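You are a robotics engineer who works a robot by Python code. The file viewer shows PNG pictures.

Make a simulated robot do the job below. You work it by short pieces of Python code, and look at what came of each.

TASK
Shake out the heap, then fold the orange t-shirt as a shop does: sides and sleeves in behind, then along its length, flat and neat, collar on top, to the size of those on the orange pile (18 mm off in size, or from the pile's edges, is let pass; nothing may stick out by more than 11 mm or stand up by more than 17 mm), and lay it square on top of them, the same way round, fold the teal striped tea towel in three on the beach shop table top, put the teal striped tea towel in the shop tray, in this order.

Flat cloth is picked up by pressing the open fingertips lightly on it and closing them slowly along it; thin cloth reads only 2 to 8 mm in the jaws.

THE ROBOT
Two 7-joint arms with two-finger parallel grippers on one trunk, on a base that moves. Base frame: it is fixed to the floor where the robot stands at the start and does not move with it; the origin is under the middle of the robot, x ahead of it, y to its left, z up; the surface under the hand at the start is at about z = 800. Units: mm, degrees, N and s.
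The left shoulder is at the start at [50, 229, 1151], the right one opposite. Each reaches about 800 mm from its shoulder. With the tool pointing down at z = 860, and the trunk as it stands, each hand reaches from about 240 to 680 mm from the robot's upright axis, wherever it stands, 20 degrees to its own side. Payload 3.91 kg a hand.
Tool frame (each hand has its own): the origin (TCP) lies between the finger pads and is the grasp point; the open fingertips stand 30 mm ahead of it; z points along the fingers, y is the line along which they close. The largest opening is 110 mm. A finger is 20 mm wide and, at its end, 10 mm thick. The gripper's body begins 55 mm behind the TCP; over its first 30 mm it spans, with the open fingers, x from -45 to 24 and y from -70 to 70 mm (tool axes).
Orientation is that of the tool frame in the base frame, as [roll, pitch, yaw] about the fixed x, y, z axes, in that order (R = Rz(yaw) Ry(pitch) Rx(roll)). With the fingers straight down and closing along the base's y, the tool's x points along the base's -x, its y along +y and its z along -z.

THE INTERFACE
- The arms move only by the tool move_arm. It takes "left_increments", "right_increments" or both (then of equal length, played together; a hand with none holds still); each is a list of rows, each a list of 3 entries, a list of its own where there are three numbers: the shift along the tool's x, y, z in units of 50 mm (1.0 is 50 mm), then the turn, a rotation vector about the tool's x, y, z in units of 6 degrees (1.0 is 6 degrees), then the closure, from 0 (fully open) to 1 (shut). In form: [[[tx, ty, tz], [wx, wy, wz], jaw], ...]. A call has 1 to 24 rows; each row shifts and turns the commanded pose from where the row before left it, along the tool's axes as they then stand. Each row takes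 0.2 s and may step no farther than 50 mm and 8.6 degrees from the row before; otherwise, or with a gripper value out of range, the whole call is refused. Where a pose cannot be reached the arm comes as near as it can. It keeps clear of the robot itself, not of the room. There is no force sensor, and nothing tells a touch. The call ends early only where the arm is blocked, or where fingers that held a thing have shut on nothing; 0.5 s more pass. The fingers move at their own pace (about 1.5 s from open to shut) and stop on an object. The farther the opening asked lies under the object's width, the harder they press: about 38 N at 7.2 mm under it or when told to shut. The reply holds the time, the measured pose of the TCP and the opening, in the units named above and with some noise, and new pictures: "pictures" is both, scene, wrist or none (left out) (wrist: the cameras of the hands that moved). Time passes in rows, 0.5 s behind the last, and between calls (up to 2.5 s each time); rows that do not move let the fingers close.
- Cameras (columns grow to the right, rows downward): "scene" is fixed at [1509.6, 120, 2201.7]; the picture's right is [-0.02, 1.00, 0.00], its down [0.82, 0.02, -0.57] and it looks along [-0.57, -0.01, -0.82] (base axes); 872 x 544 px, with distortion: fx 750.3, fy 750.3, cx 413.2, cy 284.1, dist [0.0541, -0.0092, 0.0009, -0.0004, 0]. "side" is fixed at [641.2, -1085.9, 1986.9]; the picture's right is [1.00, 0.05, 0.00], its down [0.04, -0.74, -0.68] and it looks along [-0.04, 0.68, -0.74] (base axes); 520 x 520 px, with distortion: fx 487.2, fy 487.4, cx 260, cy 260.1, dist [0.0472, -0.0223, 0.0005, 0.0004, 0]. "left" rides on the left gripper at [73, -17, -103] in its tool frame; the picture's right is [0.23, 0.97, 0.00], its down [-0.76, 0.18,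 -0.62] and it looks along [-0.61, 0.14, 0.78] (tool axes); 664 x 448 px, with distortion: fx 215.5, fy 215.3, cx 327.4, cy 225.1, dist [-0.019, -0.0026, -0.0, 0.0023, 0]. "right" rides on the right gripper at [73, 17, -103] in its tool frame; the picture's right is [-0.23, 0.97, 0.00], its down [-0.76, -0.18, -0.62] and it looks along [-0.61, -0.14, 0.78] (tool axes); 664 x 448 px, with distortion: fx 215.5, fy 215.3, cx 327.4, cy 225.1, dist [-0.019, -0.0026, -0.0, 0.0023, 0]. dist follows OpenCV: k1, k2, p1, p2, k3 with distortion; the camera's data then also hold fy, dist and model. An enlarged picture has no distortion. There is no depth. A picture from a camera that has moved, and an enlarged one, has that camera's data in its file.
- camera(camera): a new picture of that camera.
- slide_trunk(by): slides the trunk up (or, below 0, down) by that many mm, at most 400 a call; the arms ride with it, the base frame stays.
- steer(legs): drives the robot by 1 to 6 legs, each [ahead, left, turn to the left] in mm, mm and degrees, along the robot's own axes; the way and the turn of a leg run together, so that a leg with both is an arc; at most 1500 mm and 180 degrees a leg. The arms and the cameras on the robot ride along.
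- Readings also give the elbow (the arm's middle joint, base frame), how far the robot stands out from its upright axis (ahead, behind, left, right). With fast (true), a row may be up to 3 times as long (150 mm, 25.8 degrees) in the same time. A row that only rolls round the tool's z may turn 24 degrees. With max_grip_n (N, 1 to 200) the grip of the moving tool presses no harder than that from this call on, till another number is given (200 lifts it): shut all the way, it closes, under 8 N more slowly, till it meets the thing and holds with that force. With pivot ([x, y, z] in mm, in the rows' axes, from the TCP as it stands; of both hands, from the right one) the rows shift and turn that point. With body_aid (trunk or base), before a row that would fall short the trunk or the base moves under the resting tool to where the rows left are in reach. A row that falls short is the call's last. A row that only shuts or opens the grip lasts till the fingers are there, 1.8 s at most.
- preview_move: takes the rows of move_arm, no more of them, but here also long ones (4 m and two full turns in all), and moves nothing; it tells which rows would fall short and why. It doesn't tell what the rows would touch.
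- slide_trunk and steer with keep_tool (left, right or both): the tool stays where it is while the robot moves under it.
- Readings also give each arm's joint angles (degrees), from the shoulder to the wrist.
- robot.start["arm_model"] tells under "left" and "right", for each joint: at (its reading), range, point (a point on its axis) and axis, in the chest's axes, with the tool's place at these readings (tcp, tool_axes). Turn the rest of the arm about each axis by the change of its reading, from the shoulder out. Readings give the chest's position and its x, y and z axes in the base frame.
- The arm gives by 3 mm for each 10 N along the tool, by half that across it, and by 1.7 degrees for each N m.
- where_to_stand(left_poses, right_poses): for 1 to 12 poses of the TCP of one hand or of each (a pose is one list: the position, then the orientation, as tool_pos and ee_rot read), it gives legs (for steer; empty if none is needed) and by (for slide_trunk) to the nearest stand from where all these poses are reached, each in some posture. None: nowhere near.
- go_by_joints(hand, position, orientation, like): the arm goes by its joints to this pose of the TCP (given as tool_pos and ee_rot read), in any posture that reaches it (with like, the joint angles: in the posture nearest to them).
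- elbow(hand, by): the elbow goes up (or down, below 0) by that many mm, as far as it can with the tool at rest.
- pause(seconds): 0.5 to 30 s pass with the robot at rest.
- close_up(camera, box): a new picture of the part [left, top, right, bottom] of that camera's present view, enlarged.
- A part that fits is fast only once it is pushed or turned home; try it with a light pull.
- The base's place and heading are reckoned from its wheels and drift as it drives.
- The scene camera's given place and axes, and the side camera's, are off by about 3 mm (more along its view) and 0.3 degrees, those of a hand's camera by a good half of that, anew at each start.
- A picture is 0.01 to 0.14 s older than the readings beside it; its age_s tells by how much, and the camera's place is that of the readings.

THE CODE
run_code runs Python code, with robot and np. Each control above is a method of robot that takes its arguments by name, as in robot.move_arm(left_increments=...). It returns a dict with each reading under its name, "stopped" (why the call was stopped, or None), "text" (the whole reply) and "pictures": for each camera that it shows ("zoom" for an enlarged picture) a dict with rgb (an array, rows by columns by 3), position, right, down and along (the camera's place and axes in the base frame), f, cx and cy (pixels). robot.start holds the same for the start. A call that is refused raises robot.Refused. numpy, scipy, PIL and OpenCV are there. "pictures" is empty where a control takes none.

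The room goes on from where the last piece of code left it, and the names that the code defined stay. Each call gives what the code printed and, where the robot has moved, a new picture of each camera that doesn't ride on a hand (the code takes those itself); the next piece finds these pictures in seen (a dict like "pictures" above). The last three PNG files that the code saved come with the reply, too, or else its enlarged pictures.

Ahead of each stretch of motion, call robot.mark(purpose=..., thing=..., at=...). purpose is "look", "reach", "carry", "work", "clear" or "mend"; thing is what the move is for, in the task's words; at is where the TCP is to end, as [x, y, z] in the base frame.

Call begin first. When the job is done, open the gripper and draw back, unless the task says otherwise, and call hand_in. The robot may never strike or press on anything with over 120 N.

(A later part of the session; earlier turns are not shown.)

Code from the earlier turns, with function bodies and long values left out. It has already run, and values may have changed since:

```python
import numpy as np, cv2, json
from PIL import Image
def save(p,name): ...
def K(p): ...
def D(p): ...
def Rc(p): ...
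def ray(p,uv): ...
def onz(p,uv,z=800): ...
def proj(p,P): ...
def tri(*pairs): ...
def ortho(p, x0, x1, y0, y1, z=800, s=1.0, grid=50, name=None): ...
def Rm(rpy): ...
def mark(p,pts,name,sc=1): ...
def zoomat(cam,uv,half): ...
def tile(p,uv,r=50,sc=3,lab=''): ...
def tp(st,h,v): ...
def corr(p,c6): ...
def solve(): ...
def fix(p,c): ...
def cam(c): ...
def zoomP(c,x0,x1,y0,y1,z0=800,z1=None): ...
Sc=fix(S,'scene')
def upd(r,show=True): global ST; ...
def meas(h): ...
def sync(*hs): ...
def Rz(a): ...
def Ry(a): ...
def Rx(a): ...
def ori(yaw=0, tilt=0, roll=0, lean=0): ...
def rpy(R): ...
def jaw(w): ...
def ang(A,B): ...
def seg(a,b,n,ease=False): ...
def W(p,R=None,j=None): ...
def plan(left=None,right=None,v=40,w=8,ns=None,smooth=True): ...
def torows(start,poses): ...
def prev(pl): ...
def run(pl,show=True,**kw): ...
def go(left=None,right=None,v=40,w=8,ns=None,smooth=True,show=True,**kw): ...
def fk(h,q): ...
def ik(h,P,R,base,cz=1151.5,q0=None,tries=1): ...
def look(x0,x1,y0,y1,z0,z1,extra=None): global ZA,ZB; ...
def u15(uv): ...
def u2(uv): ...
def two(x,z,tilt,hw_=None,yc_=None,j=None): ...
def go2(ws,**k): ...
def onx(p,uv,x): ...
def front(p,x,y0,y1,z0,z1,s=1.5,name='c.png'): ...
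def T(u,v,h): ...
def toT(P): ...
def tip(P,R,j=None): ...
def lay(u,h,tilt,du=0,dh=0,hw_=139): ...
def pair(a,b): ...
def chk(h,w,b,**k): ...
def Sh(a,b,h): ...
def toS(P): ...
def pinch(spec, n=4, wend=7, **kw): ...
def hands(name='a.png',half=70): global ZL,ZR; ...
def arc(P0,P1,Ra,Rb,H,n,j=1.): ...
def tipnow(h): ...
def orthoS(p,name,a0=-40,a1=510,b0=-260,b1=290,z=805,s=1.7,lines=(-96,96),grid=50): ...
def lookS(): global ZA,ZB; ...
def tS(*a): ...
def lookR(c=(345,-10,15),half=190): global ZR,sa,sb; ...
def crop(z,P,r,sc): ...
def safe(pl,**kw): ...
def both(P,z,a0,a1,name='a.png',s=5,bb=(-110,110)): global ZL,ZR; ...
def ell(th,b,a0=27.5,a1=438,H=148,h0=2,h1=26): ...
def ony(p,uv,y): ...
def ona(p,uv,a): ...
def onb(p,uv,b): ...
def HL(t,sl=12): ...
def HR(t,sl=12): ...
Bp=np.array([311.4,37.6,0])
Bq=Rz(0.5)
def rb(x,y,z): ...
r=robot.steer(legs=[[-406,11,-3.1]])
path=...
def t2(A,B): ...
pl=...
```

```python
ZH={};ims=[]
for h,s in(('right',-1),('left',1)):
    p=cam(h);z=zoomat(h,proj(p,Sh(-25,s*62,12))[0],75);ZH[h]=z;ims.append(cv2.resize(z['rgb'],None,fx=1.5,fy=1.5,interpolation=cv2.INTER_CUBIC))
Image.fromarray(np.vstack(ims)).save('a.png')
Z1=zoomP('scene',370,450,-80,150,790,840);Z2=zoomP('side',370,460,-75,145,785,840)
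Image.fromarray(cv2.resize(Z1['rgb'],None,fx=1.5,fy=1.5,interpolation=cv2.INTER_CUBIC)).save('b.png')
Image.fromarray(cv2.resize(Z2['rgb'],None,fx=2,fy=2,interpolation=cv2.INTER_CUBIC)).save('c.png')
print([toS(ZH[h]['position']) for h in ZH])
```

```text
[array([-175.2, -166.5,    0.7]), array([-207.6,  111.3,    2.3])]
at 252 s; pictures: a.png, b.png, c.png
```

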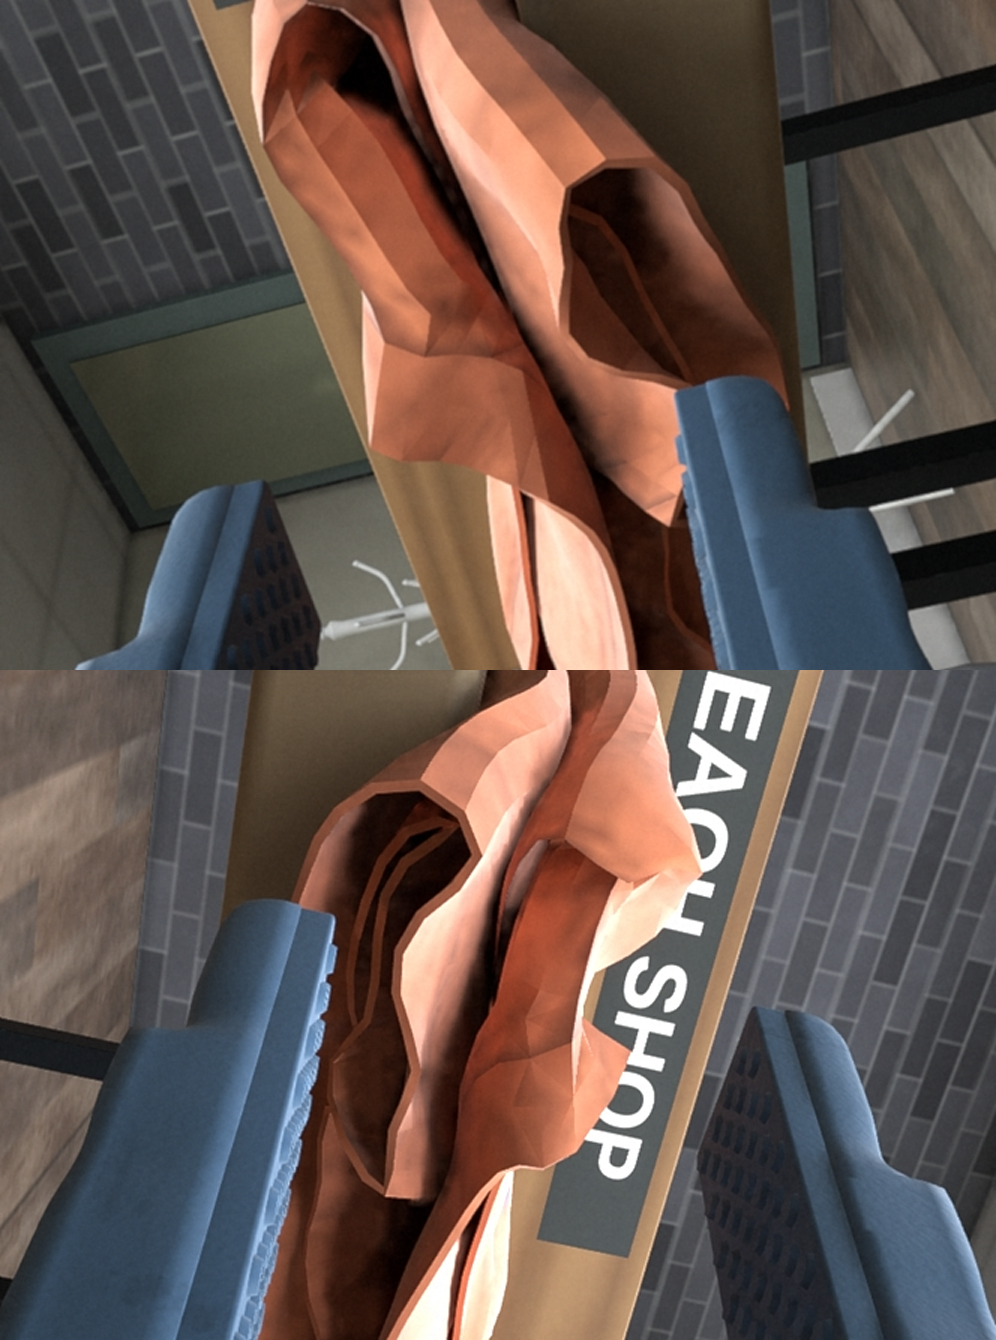

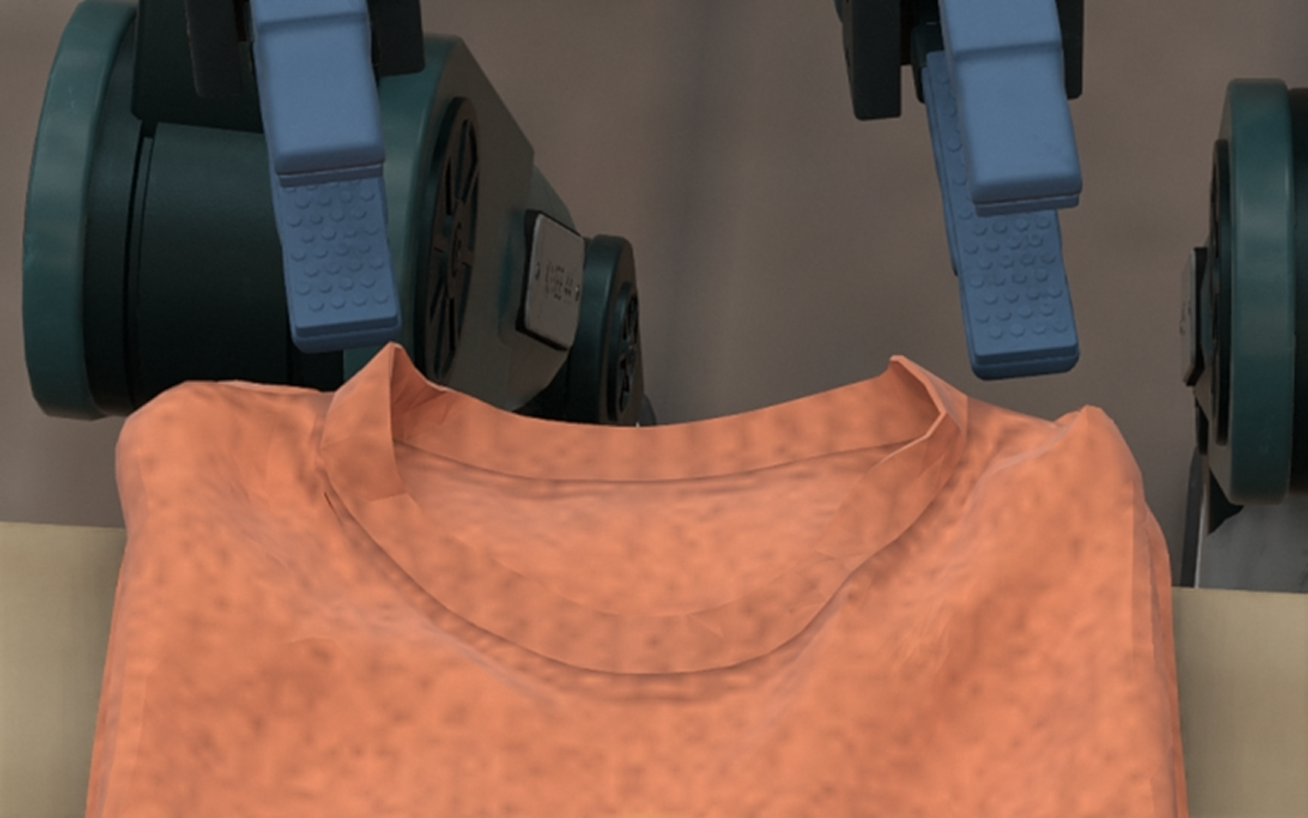

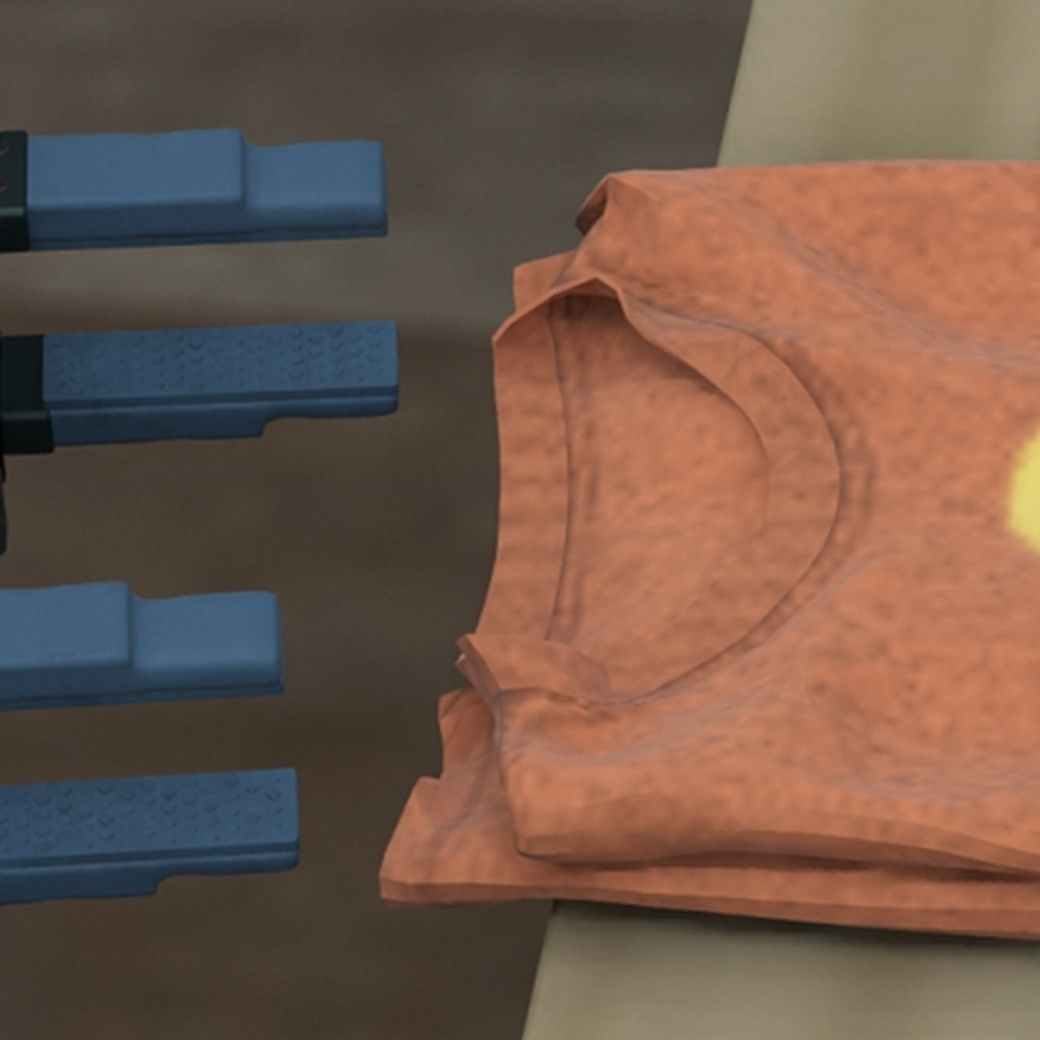

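```python
def tt(name,**k):
    L=[]
    for c,uv in k.items():
        if c=='R':L.append((ZH['right'],u15(uv)))
        if c=='L':L.append((ZH['left'],u15((uv[0],uv[1]-670))))
        if c=='A':L.append((Z1,u15(uv)))
        if c=='B':L.append((Z2,u2(uv)))
    X,e=tri(*L);print(name,toS(X),e)
tt('R collar tip',R=(372,452),A=(392,343),B=(468,636))
tt('R collar tip (fixed cams)',A=(392,343),B=(468,636))
tt('R side neck',R=(385,345),A=(332,393),B=(497,693))
tt('R shoulder top',R=(268,145),A=(185,382))
tt('R shoulder corner',R=(280,10),B=(520,850))
tt('R hem corner top',R=(604,160),B=(381,875))
tt('R hem corner low',R=(655,158),B=(384,900))
tt('R hem pt',R=(565,340),B=(420,780))
tt('R flap inner',R=(672,525),B=(440,698))
tt('L collar tip',L=(545,1165),A=(895,357),B=(495,340))
tt('L shoulder',L=(700,875),A=(1090,408),B=(612,176))
tt('L hem pt',L=(397,965),B=(515,268))
tt('L hem pt2',L=(410,1075),B=(515,268))
tt('L hem pt3',L=(385,1197),B=(515,268))
tt('R lower tip',R=(677,392),A=(293,325),B=(298,843))
tt('L lower tip',L=(335,915),A=(1077,345),B=(395,322))
for h in('right','left'):print(h,toS(tipnow(h)))
print('edge',toS(onz(Z1,u15((100,527)),800)),toS(onz(Z1,u15((1200,589)),800)),toS(onz(Z2,u2((552,905)),800)),toS(onz(Z2,u2((718,160)),800)))
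```

```text
R collar tip [-23.4 -51.8  31.1] [3.1, 1.5, 1.8]
R collar tip (fixed cams) [-22.1 -53.2  31.2] [0.4, 0.4]
R side neck [-15.5 -62.2  26. ] [3.2, 2.0, 1.2]
R shoulder top [-10.3 -88.7  33.3] [2.1, 2.1]
R shoulder corner [  -4.5 -100.9   26.1] [2.9, 2.9]
R hem corner top [-36.2 -87.9  -4.1] [0.3, 0.3]
R hem corner low [-36.5 -87.8 -10.1] [0.9, 0.9]
R hem pt [-32.2 -66.1   3. ] [1.4, 1.4]
R flap inner [-34.6 -35.5  -5.6] [1.8, 1.8]
L collar tip [-33.1  42.3  21. ] [3.2, 1.8, 1.8]
L shoulder [-14.1  80.4  33.5] [3.0, 1.8, 1.5]
L hem pt [-37.8  73.    1.7] [5.7, 5.7]
L hem pt2 [-36.8  62.3   7.9] [9.0, 9.0]
L hem pt3 [-37.5  51.1  11.4] [15.0, 15.0]
R lower tip [-57.  -76.4  -7.4] [2.9, 1.5, 1.8]
L lower tip [-63.1  75.3  -9.2] [3.2, 1.9, 1.7]
right [-60. -68.  14.]
left [-60.  68.  14.]
edge [   0.7 -107.8    0. ] [  1.1 100.7   0. ] [ -0.1 -95.5   0. ] [1.000e-01 1.201e+02 0.000e+00]
at 252 s; pictures: none, as the robot has not moved
```

```python
robot.mark(purpose="reach",thing="orange t-shirt (shoulders only)",at=(Sh(0,61,29)-[30,0,0]).round().tolist())
BL,BR=62,-64
pl={h:[tip(Sh(a,b,hh),F(t),jaw(w)) for a,hh,t,w in((-58,22,88,36),(-53,29,88,32),(-45,30,88,32),(-38,30,88,32))] for h,b,F in(('left',BL,HL),('right',BR,HR))}
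safe(pl)
def prof(name='a.png',a=-15,half=70,hh=14,bb=62):
    global ZH
    ims=[]
    for h,s in(('right',-1),('left',1)):
        p=cam(h);z=zoomat(h,proj(p,Sh(a,s*bb,hh))[0],half);ZH[h]=z;ims.append(cv2.resize(z['rgb'],None,fx=1.5,fy=1.5,interpolation=cv2.INTER_CUBIC))
    Image.fromarray(np.vstack(ims)).save(name)
def edgeviews():
    global Z1,Z2
    Z1=zoomP('scene',370,450,-80,150,790,840);Z2=zoomP('side',370,460,-75,145,785,840)
    Image.fromarray(cv2.resize(Z1['rgb'],None,fx=1.5,fy=1.5,interpolation=cv2.INTER_CUBIC)).save('b.png')
    Image.fromarray(cv2.resize(Z2['rgb'],None,fx=2,fy=2,interpolation=cv2.INTER_CUBIC)).save('c.png')
prof();edgeviews()
```

```text
4 rows: every row is in reach
t 253.9 stopped: None base [-112.5, 57.4, -2.9] chest z 1084.2
  left [367.0, 93.8, 831.1] [92.0, -0.4, 99.5] w 30.9 q [57, 18, -104, 105, -32, -106, 14] elb [204, 352, 916]
  right [361.8, -32.0, 831.3] [-91.6, 0.3, -80.5] w 30.9 q [55, 36, -102, 114, -43, -75, 16] elb [134, -346, 929]
  err {'left': ([0.3, 0.0, 0.1], np.float64(0.1)), 'right': ([0.8, 0.1, 0.3], np.float64(0.4))}
at 254 s; pictures: scene, side, a.png, b.png, c.png
```

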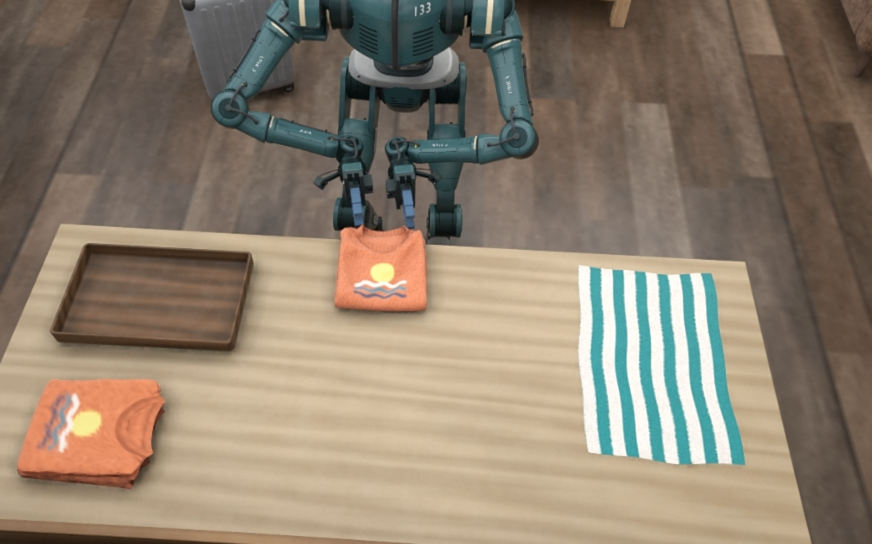

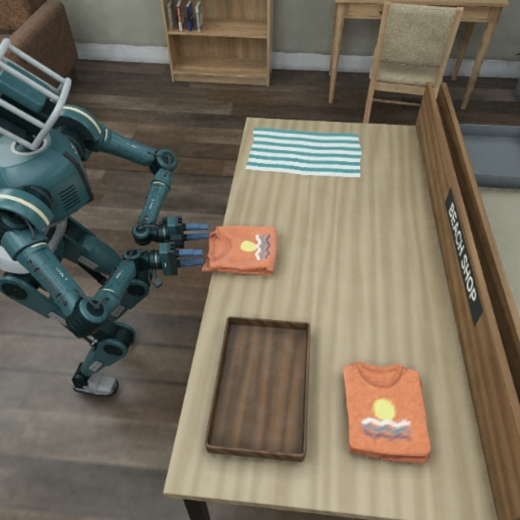

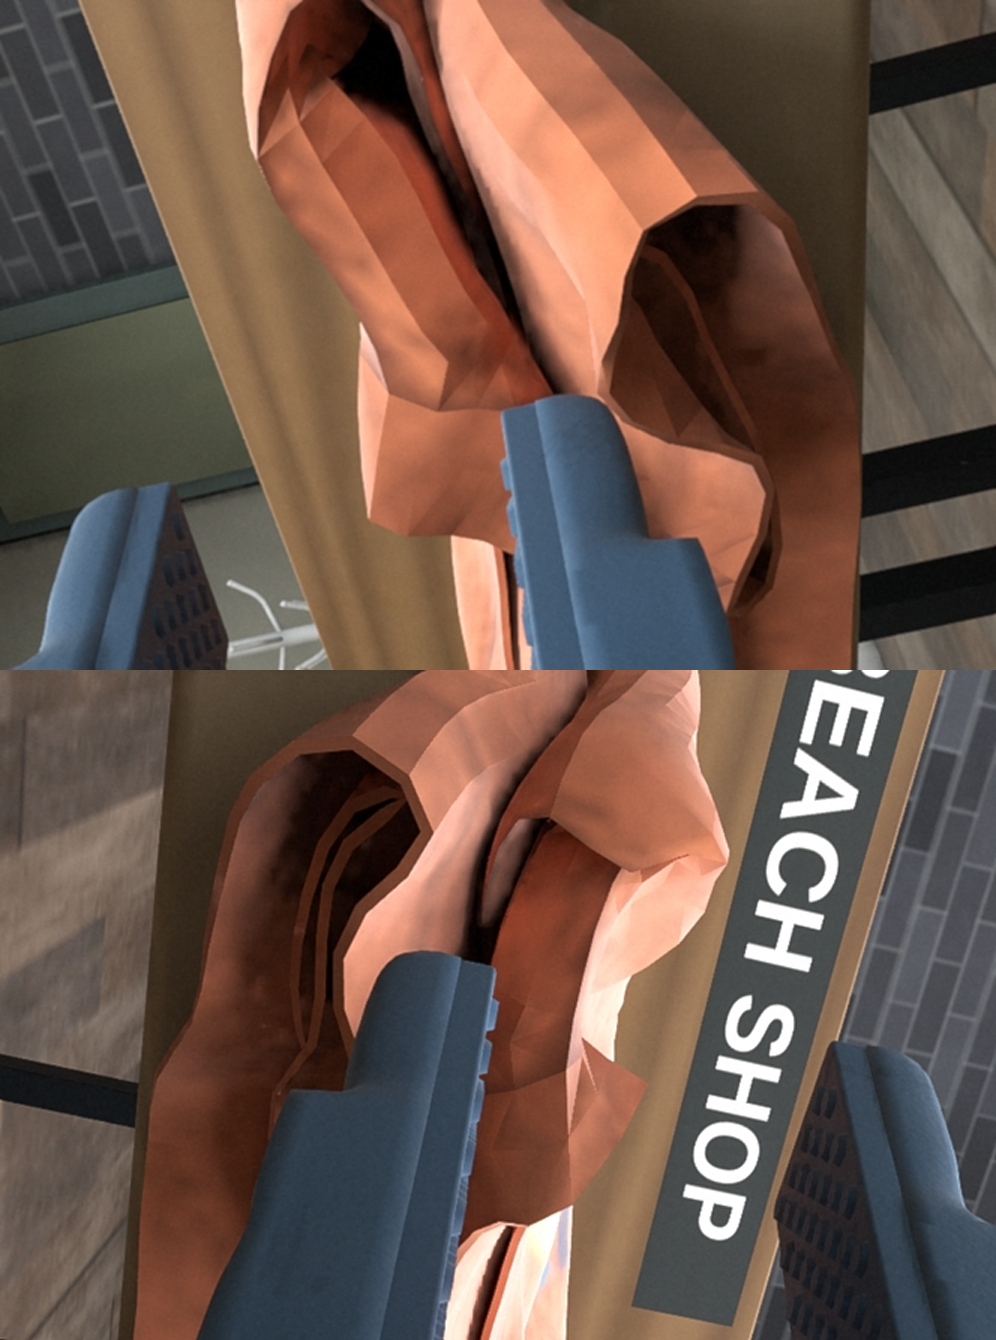

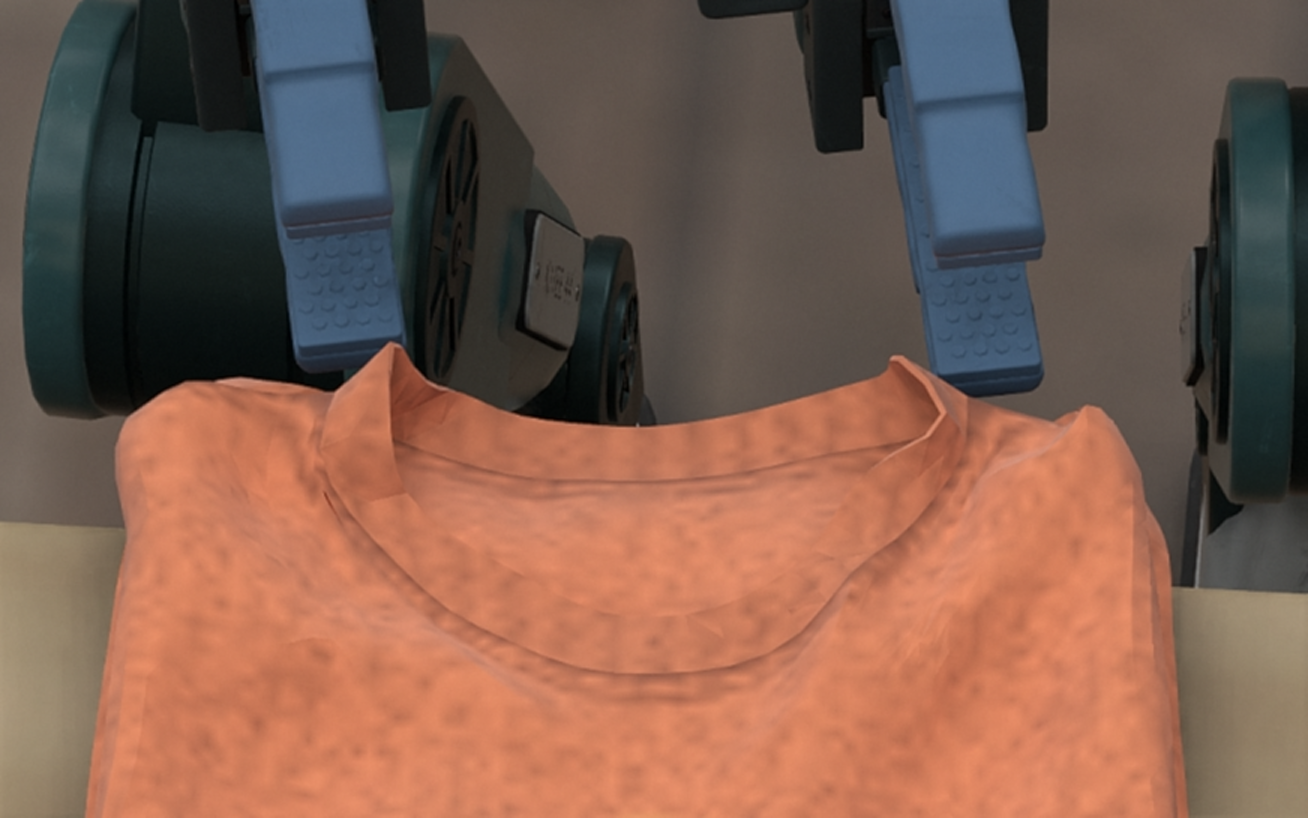

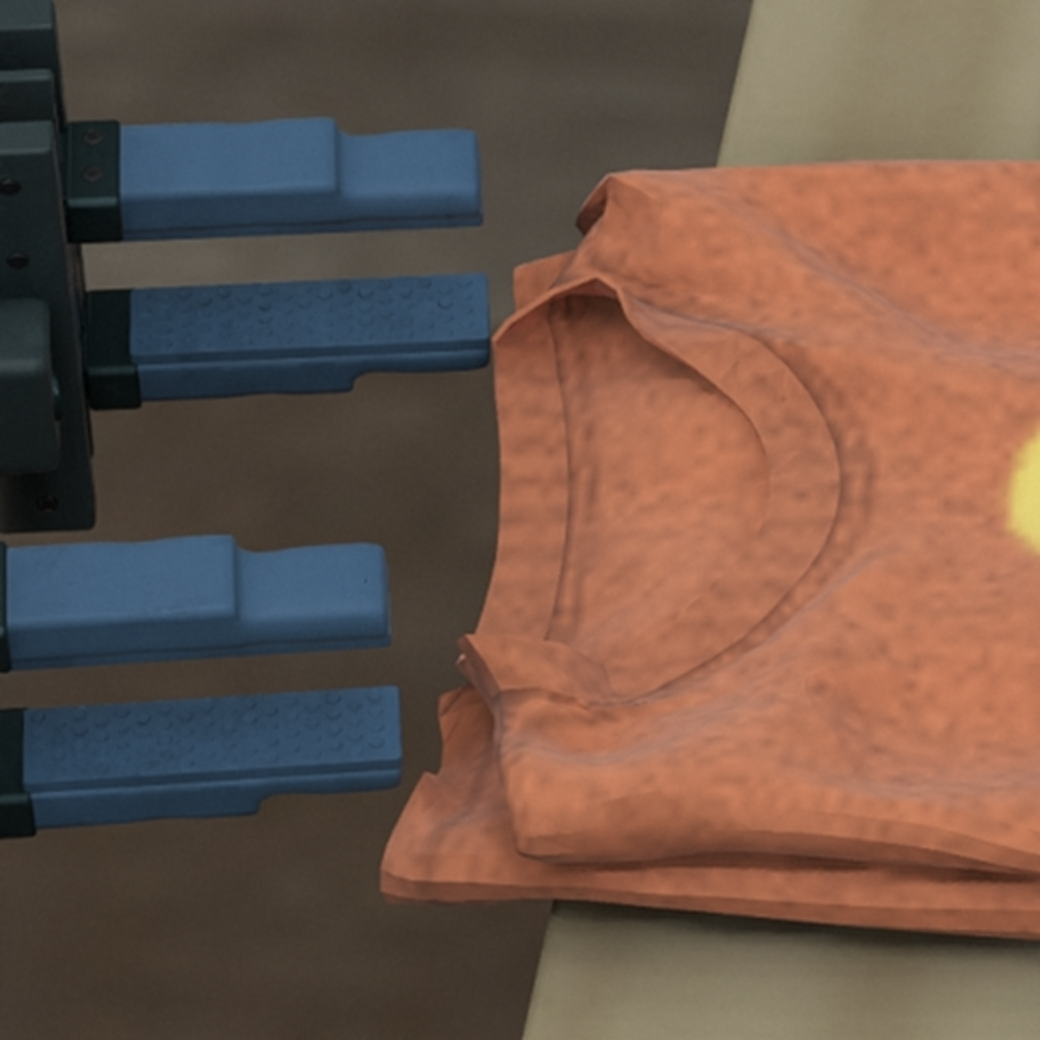

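```python
pl={h:[tip(Sh(a,b,hh+dz),F(87),jaw(32)) for a,hh in((-30,31),(-22,30),(-14,28),(-7,27),(-2,27.5))] for h,b,F,dz in(('left',BL-1,HL,1.5),('right',BR,HR,0))}
safe(pl)
prof();edgeviews()
```

```text
5 rows: every row is in reach
t 255.4 stopped: None base [-112.6, 57.5, -2.9] chest z 1084.4
  left [401.5, 90.8, 832.0] [92.9, -0.5, 99.5] w 30.6 q [58, 18, -101, 100, -29, -100, 14] elb [208, 349, 922]
  right [396.4, -32.8, 830.8] [-92.4, 0.5, -80.4] w 30.6 q [58, 34, -101, 109, -40, -70, 18] elb [145, -341, 938]
  err {'left': ([-1.1, -0.3, 1.5], np.float64(0.2)), 'right': ([-0.5, 0.9, 1.8], np.float64(0.6))}
at 256 s; pictures: scene, side, a.png, b.png, c.png
```

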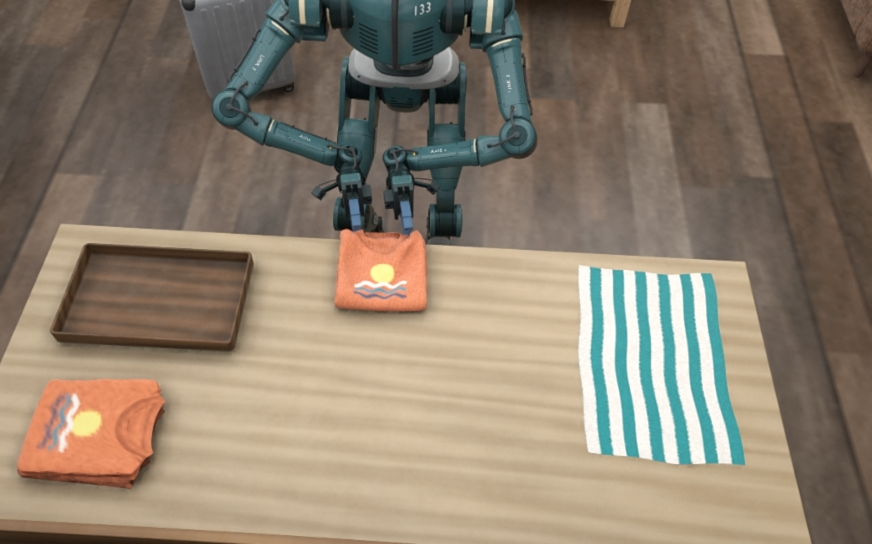

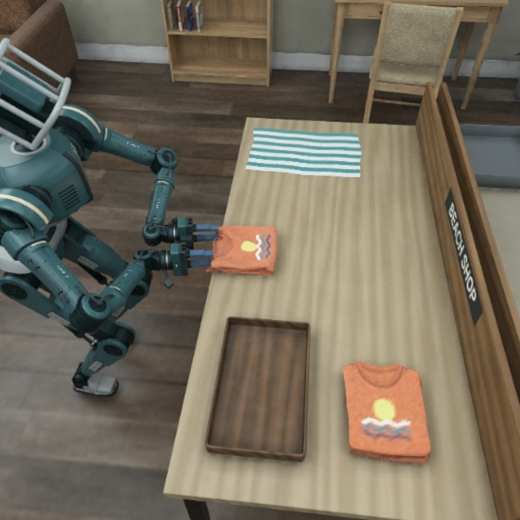

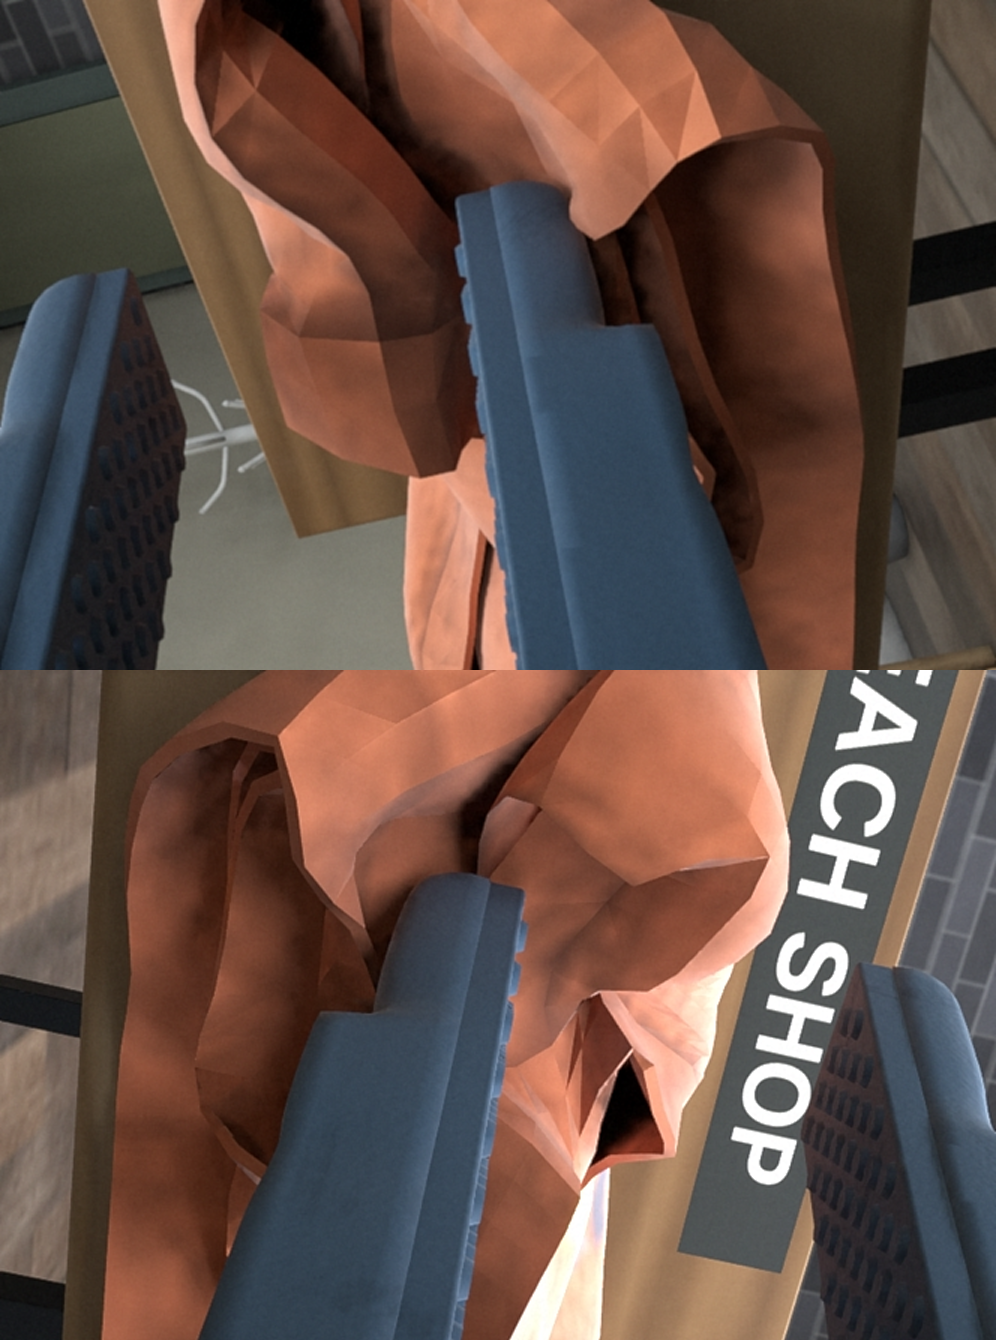

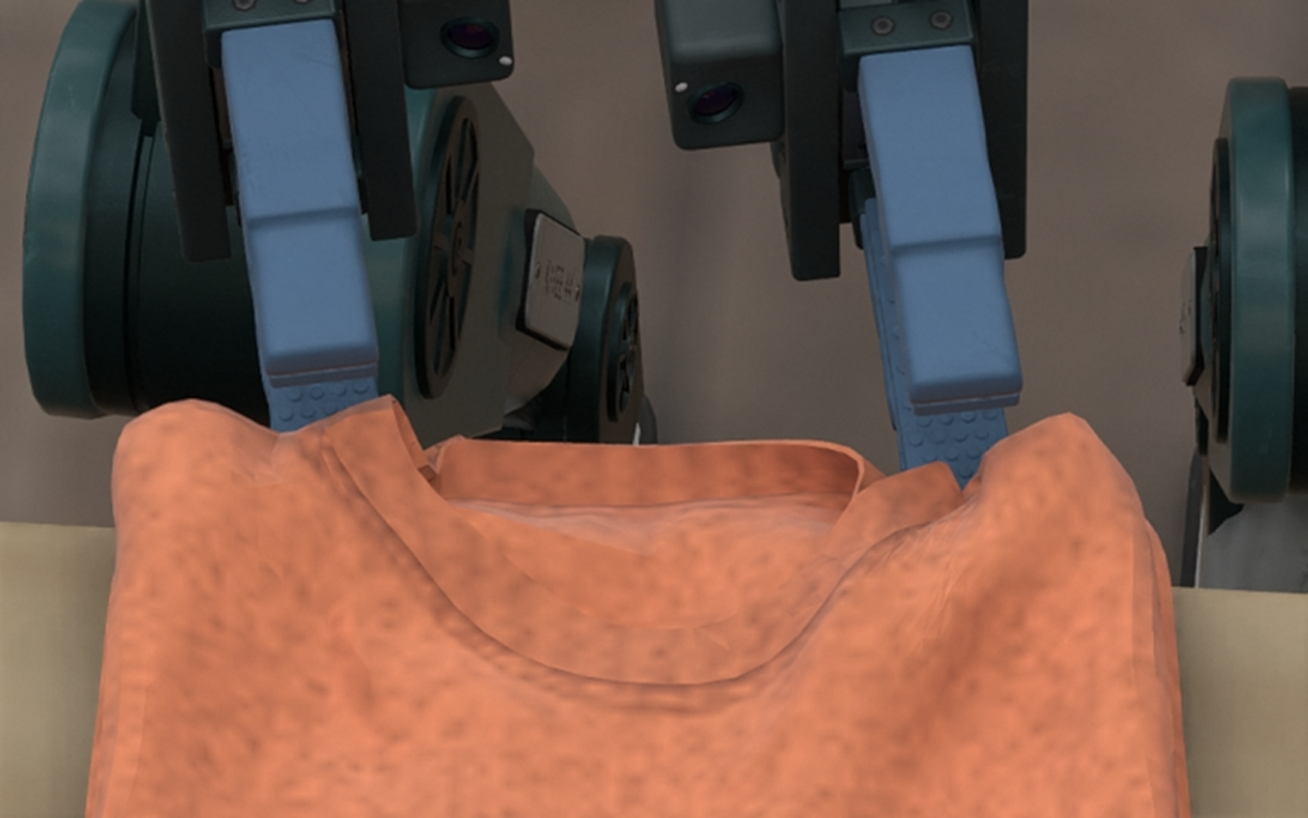

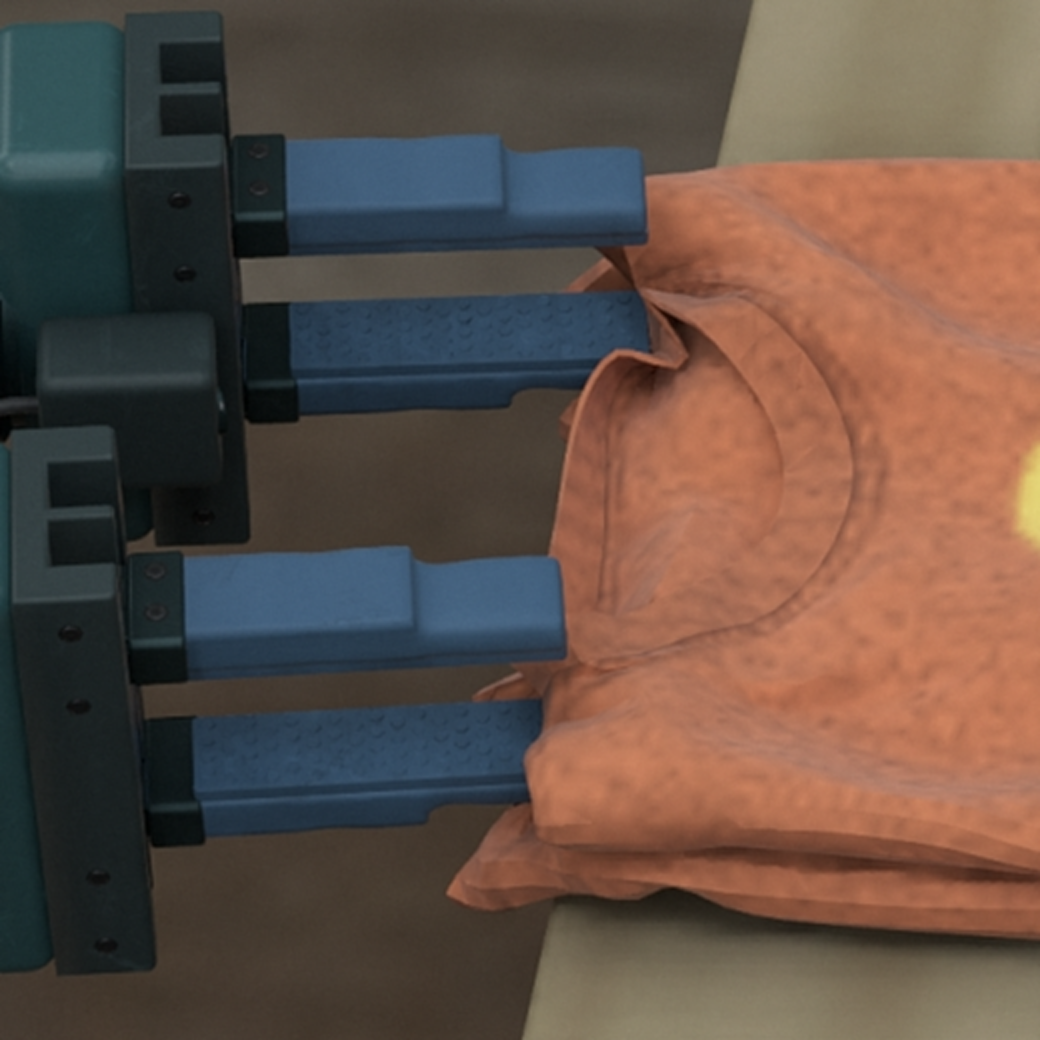

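```python
robot.mark(purpose="mend",thing="orange t-shirt (get under the shoulders)",at=(Sh(-7,55,23)-[30,0,0]).round().tolist())
pl={'left':[tip(Sh(a,b,hh+1.5),HL(87,sl),jaw(w)) for a,b,hh,w,sl in((-9,61,28,34,12),(-17,60,28,39,10),(-24,58,27,44,7),(-28,56,24,47,4),(-27,54,22,47,2))],
    'right':[tip(Sh(a,b,hh),HR(87),jaw(w)) for a,b,hh,w in((-9,-64,28,34),(-17,-63,28,39),(-24,-62,27,44),(-28,-61,24,47),(-27,-60,22,47))]}
safe(pl)
prof();edgeviews()
```

```text
5 rows: every row is in reach
t 256.9 stopped: None base [-112.5, 57.4, -2.9] chest z 1084.6
  left [377.2, 90.1, 824.8] [93.0, 0.1, 89.3] w 46.6 q [59, 23, -107, 107, -32, -95, 17] elb [205, 377, 930]
  right [373.6, -28.8, 823.6] [-92.9, 0.7, -80.7] w 47.3 q [55, 34, -102, 111, -41, -74, 16] elb [138, -341, 928]
  err {'left': ([0.3, -0.4, -0.3], np.float64(0.2)), 'right': ([1.5, -0.2, 0.1], np.float64(0.1))}
at 257 s; pictures: scene, side, a.png, b.png, c.png
```

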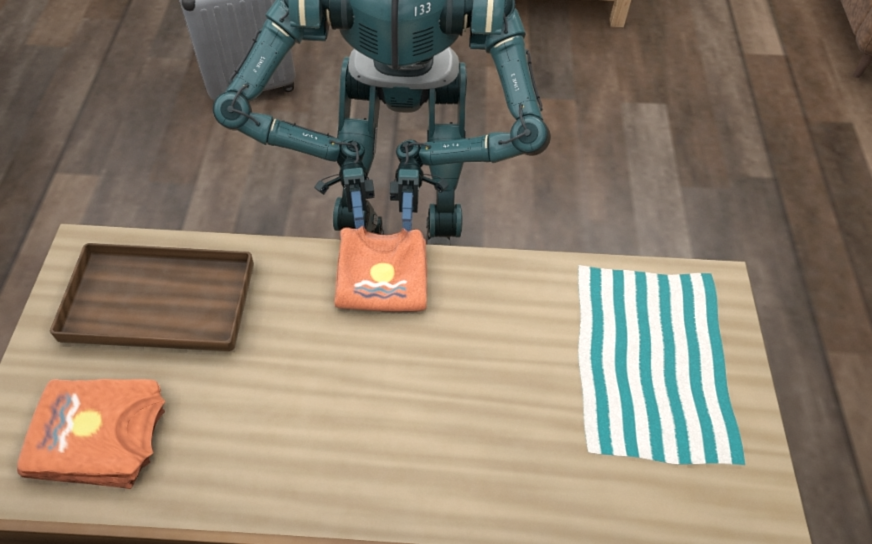

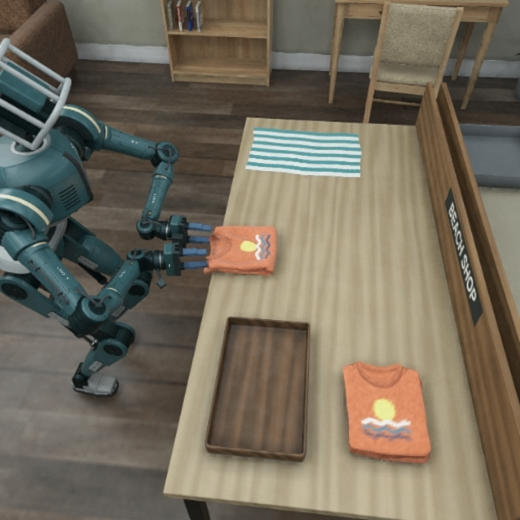

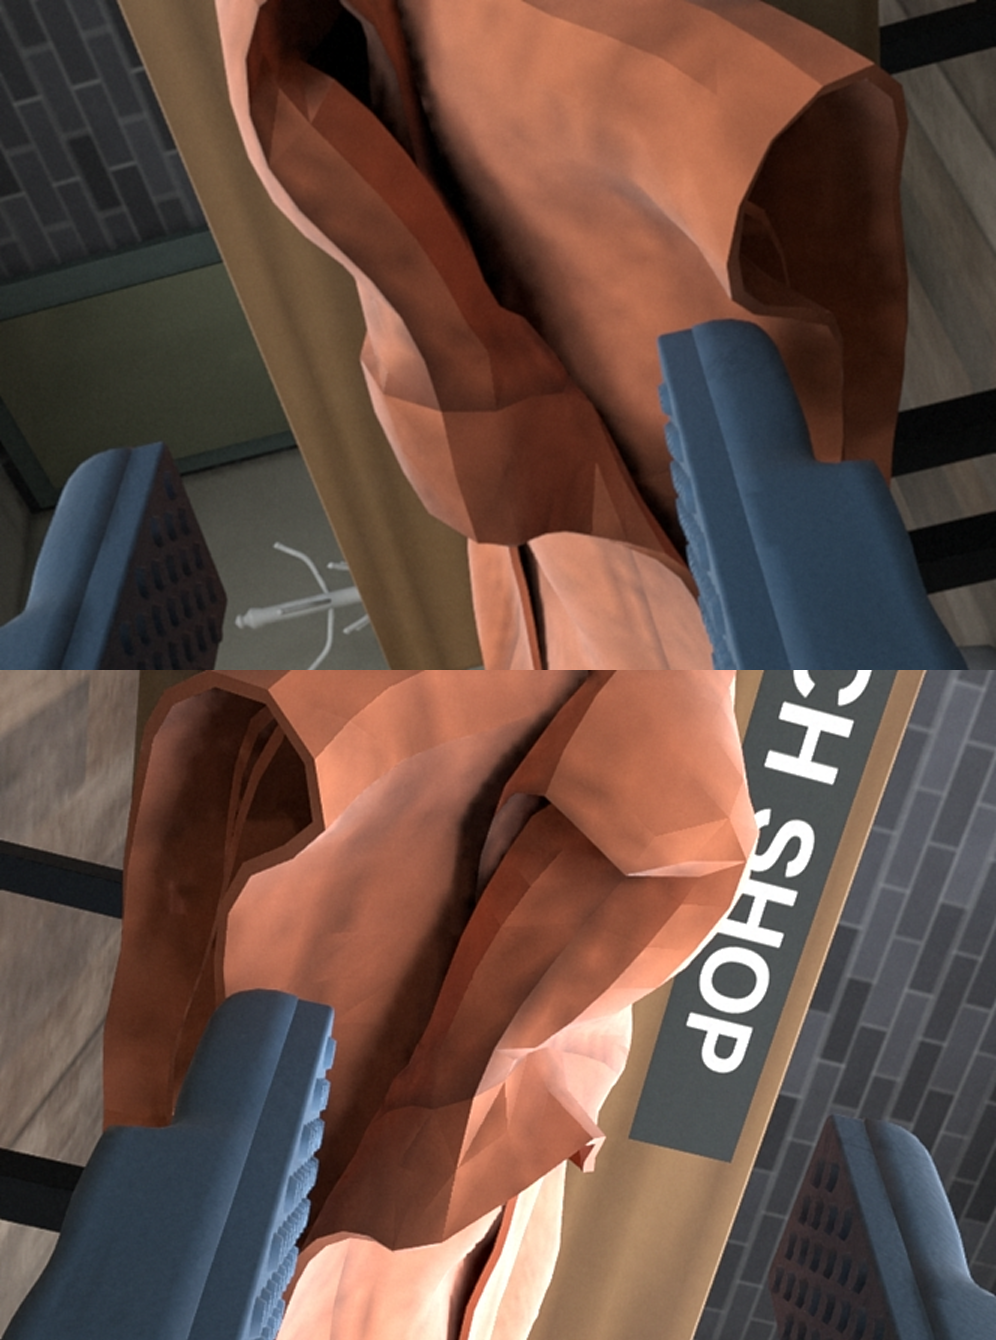

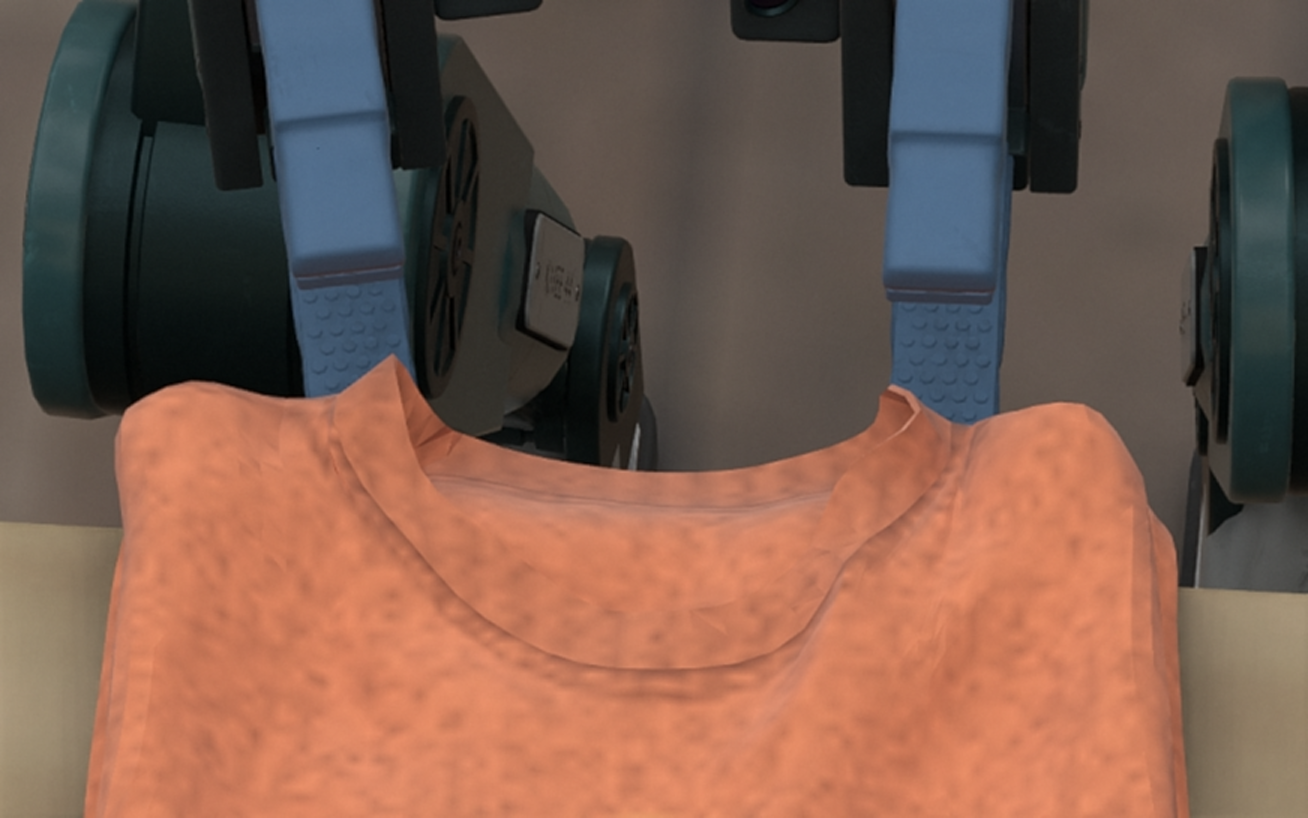

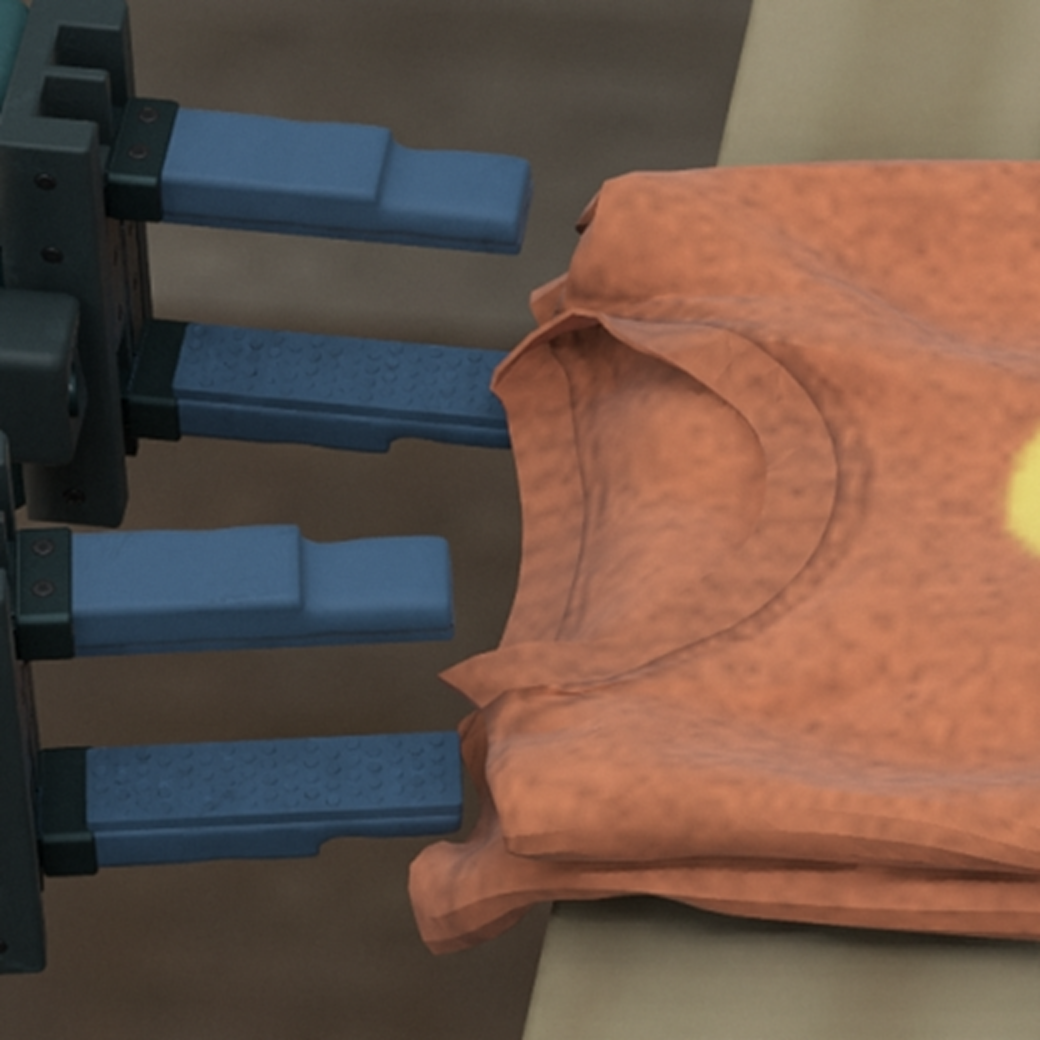

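```python
pl={'left':[tip(Sh(a,52,hh+1.5),HL(87,2),jaw(47)) for a,hh in((-23,19),(-17,17.5),(-11,17),(-7,17))],
    'right':[tip(Sh(a-1.5,-59,hh),HR(87),jaw(47)) for a,hh in((-23,19),(-17,17.5),(-11,17),(-7,17))]}
safe(pl)
prof(hh=10);edgeviews()
```

```text
4 rows: every row is in reach
t 258.2 stopped: None base [-112.6, 57.4, -2.9] chest z 1084.4
  left [397.0, 87.1, 820.5] [93.0, 0.1, 89.4] w 46.6 q [60, 22, -106, 103, -32, -92, 18] elb [207, 373, 931]
  right [391.0, -28.0, 818.7] [-93.0, 0.7, -80.7] w 47.3 q [56, 33, -102, 108, -40, -72, 18] elb [145, -335, 931]
  err {'left': ([0.2, -0.5, 0.4], np.float64(0.2)), 'right': ([0.3, 0.5, 0.2], np.float64(0.1))}
at 258 s; pictures: scene, side, a.png, b.png, c.png
```

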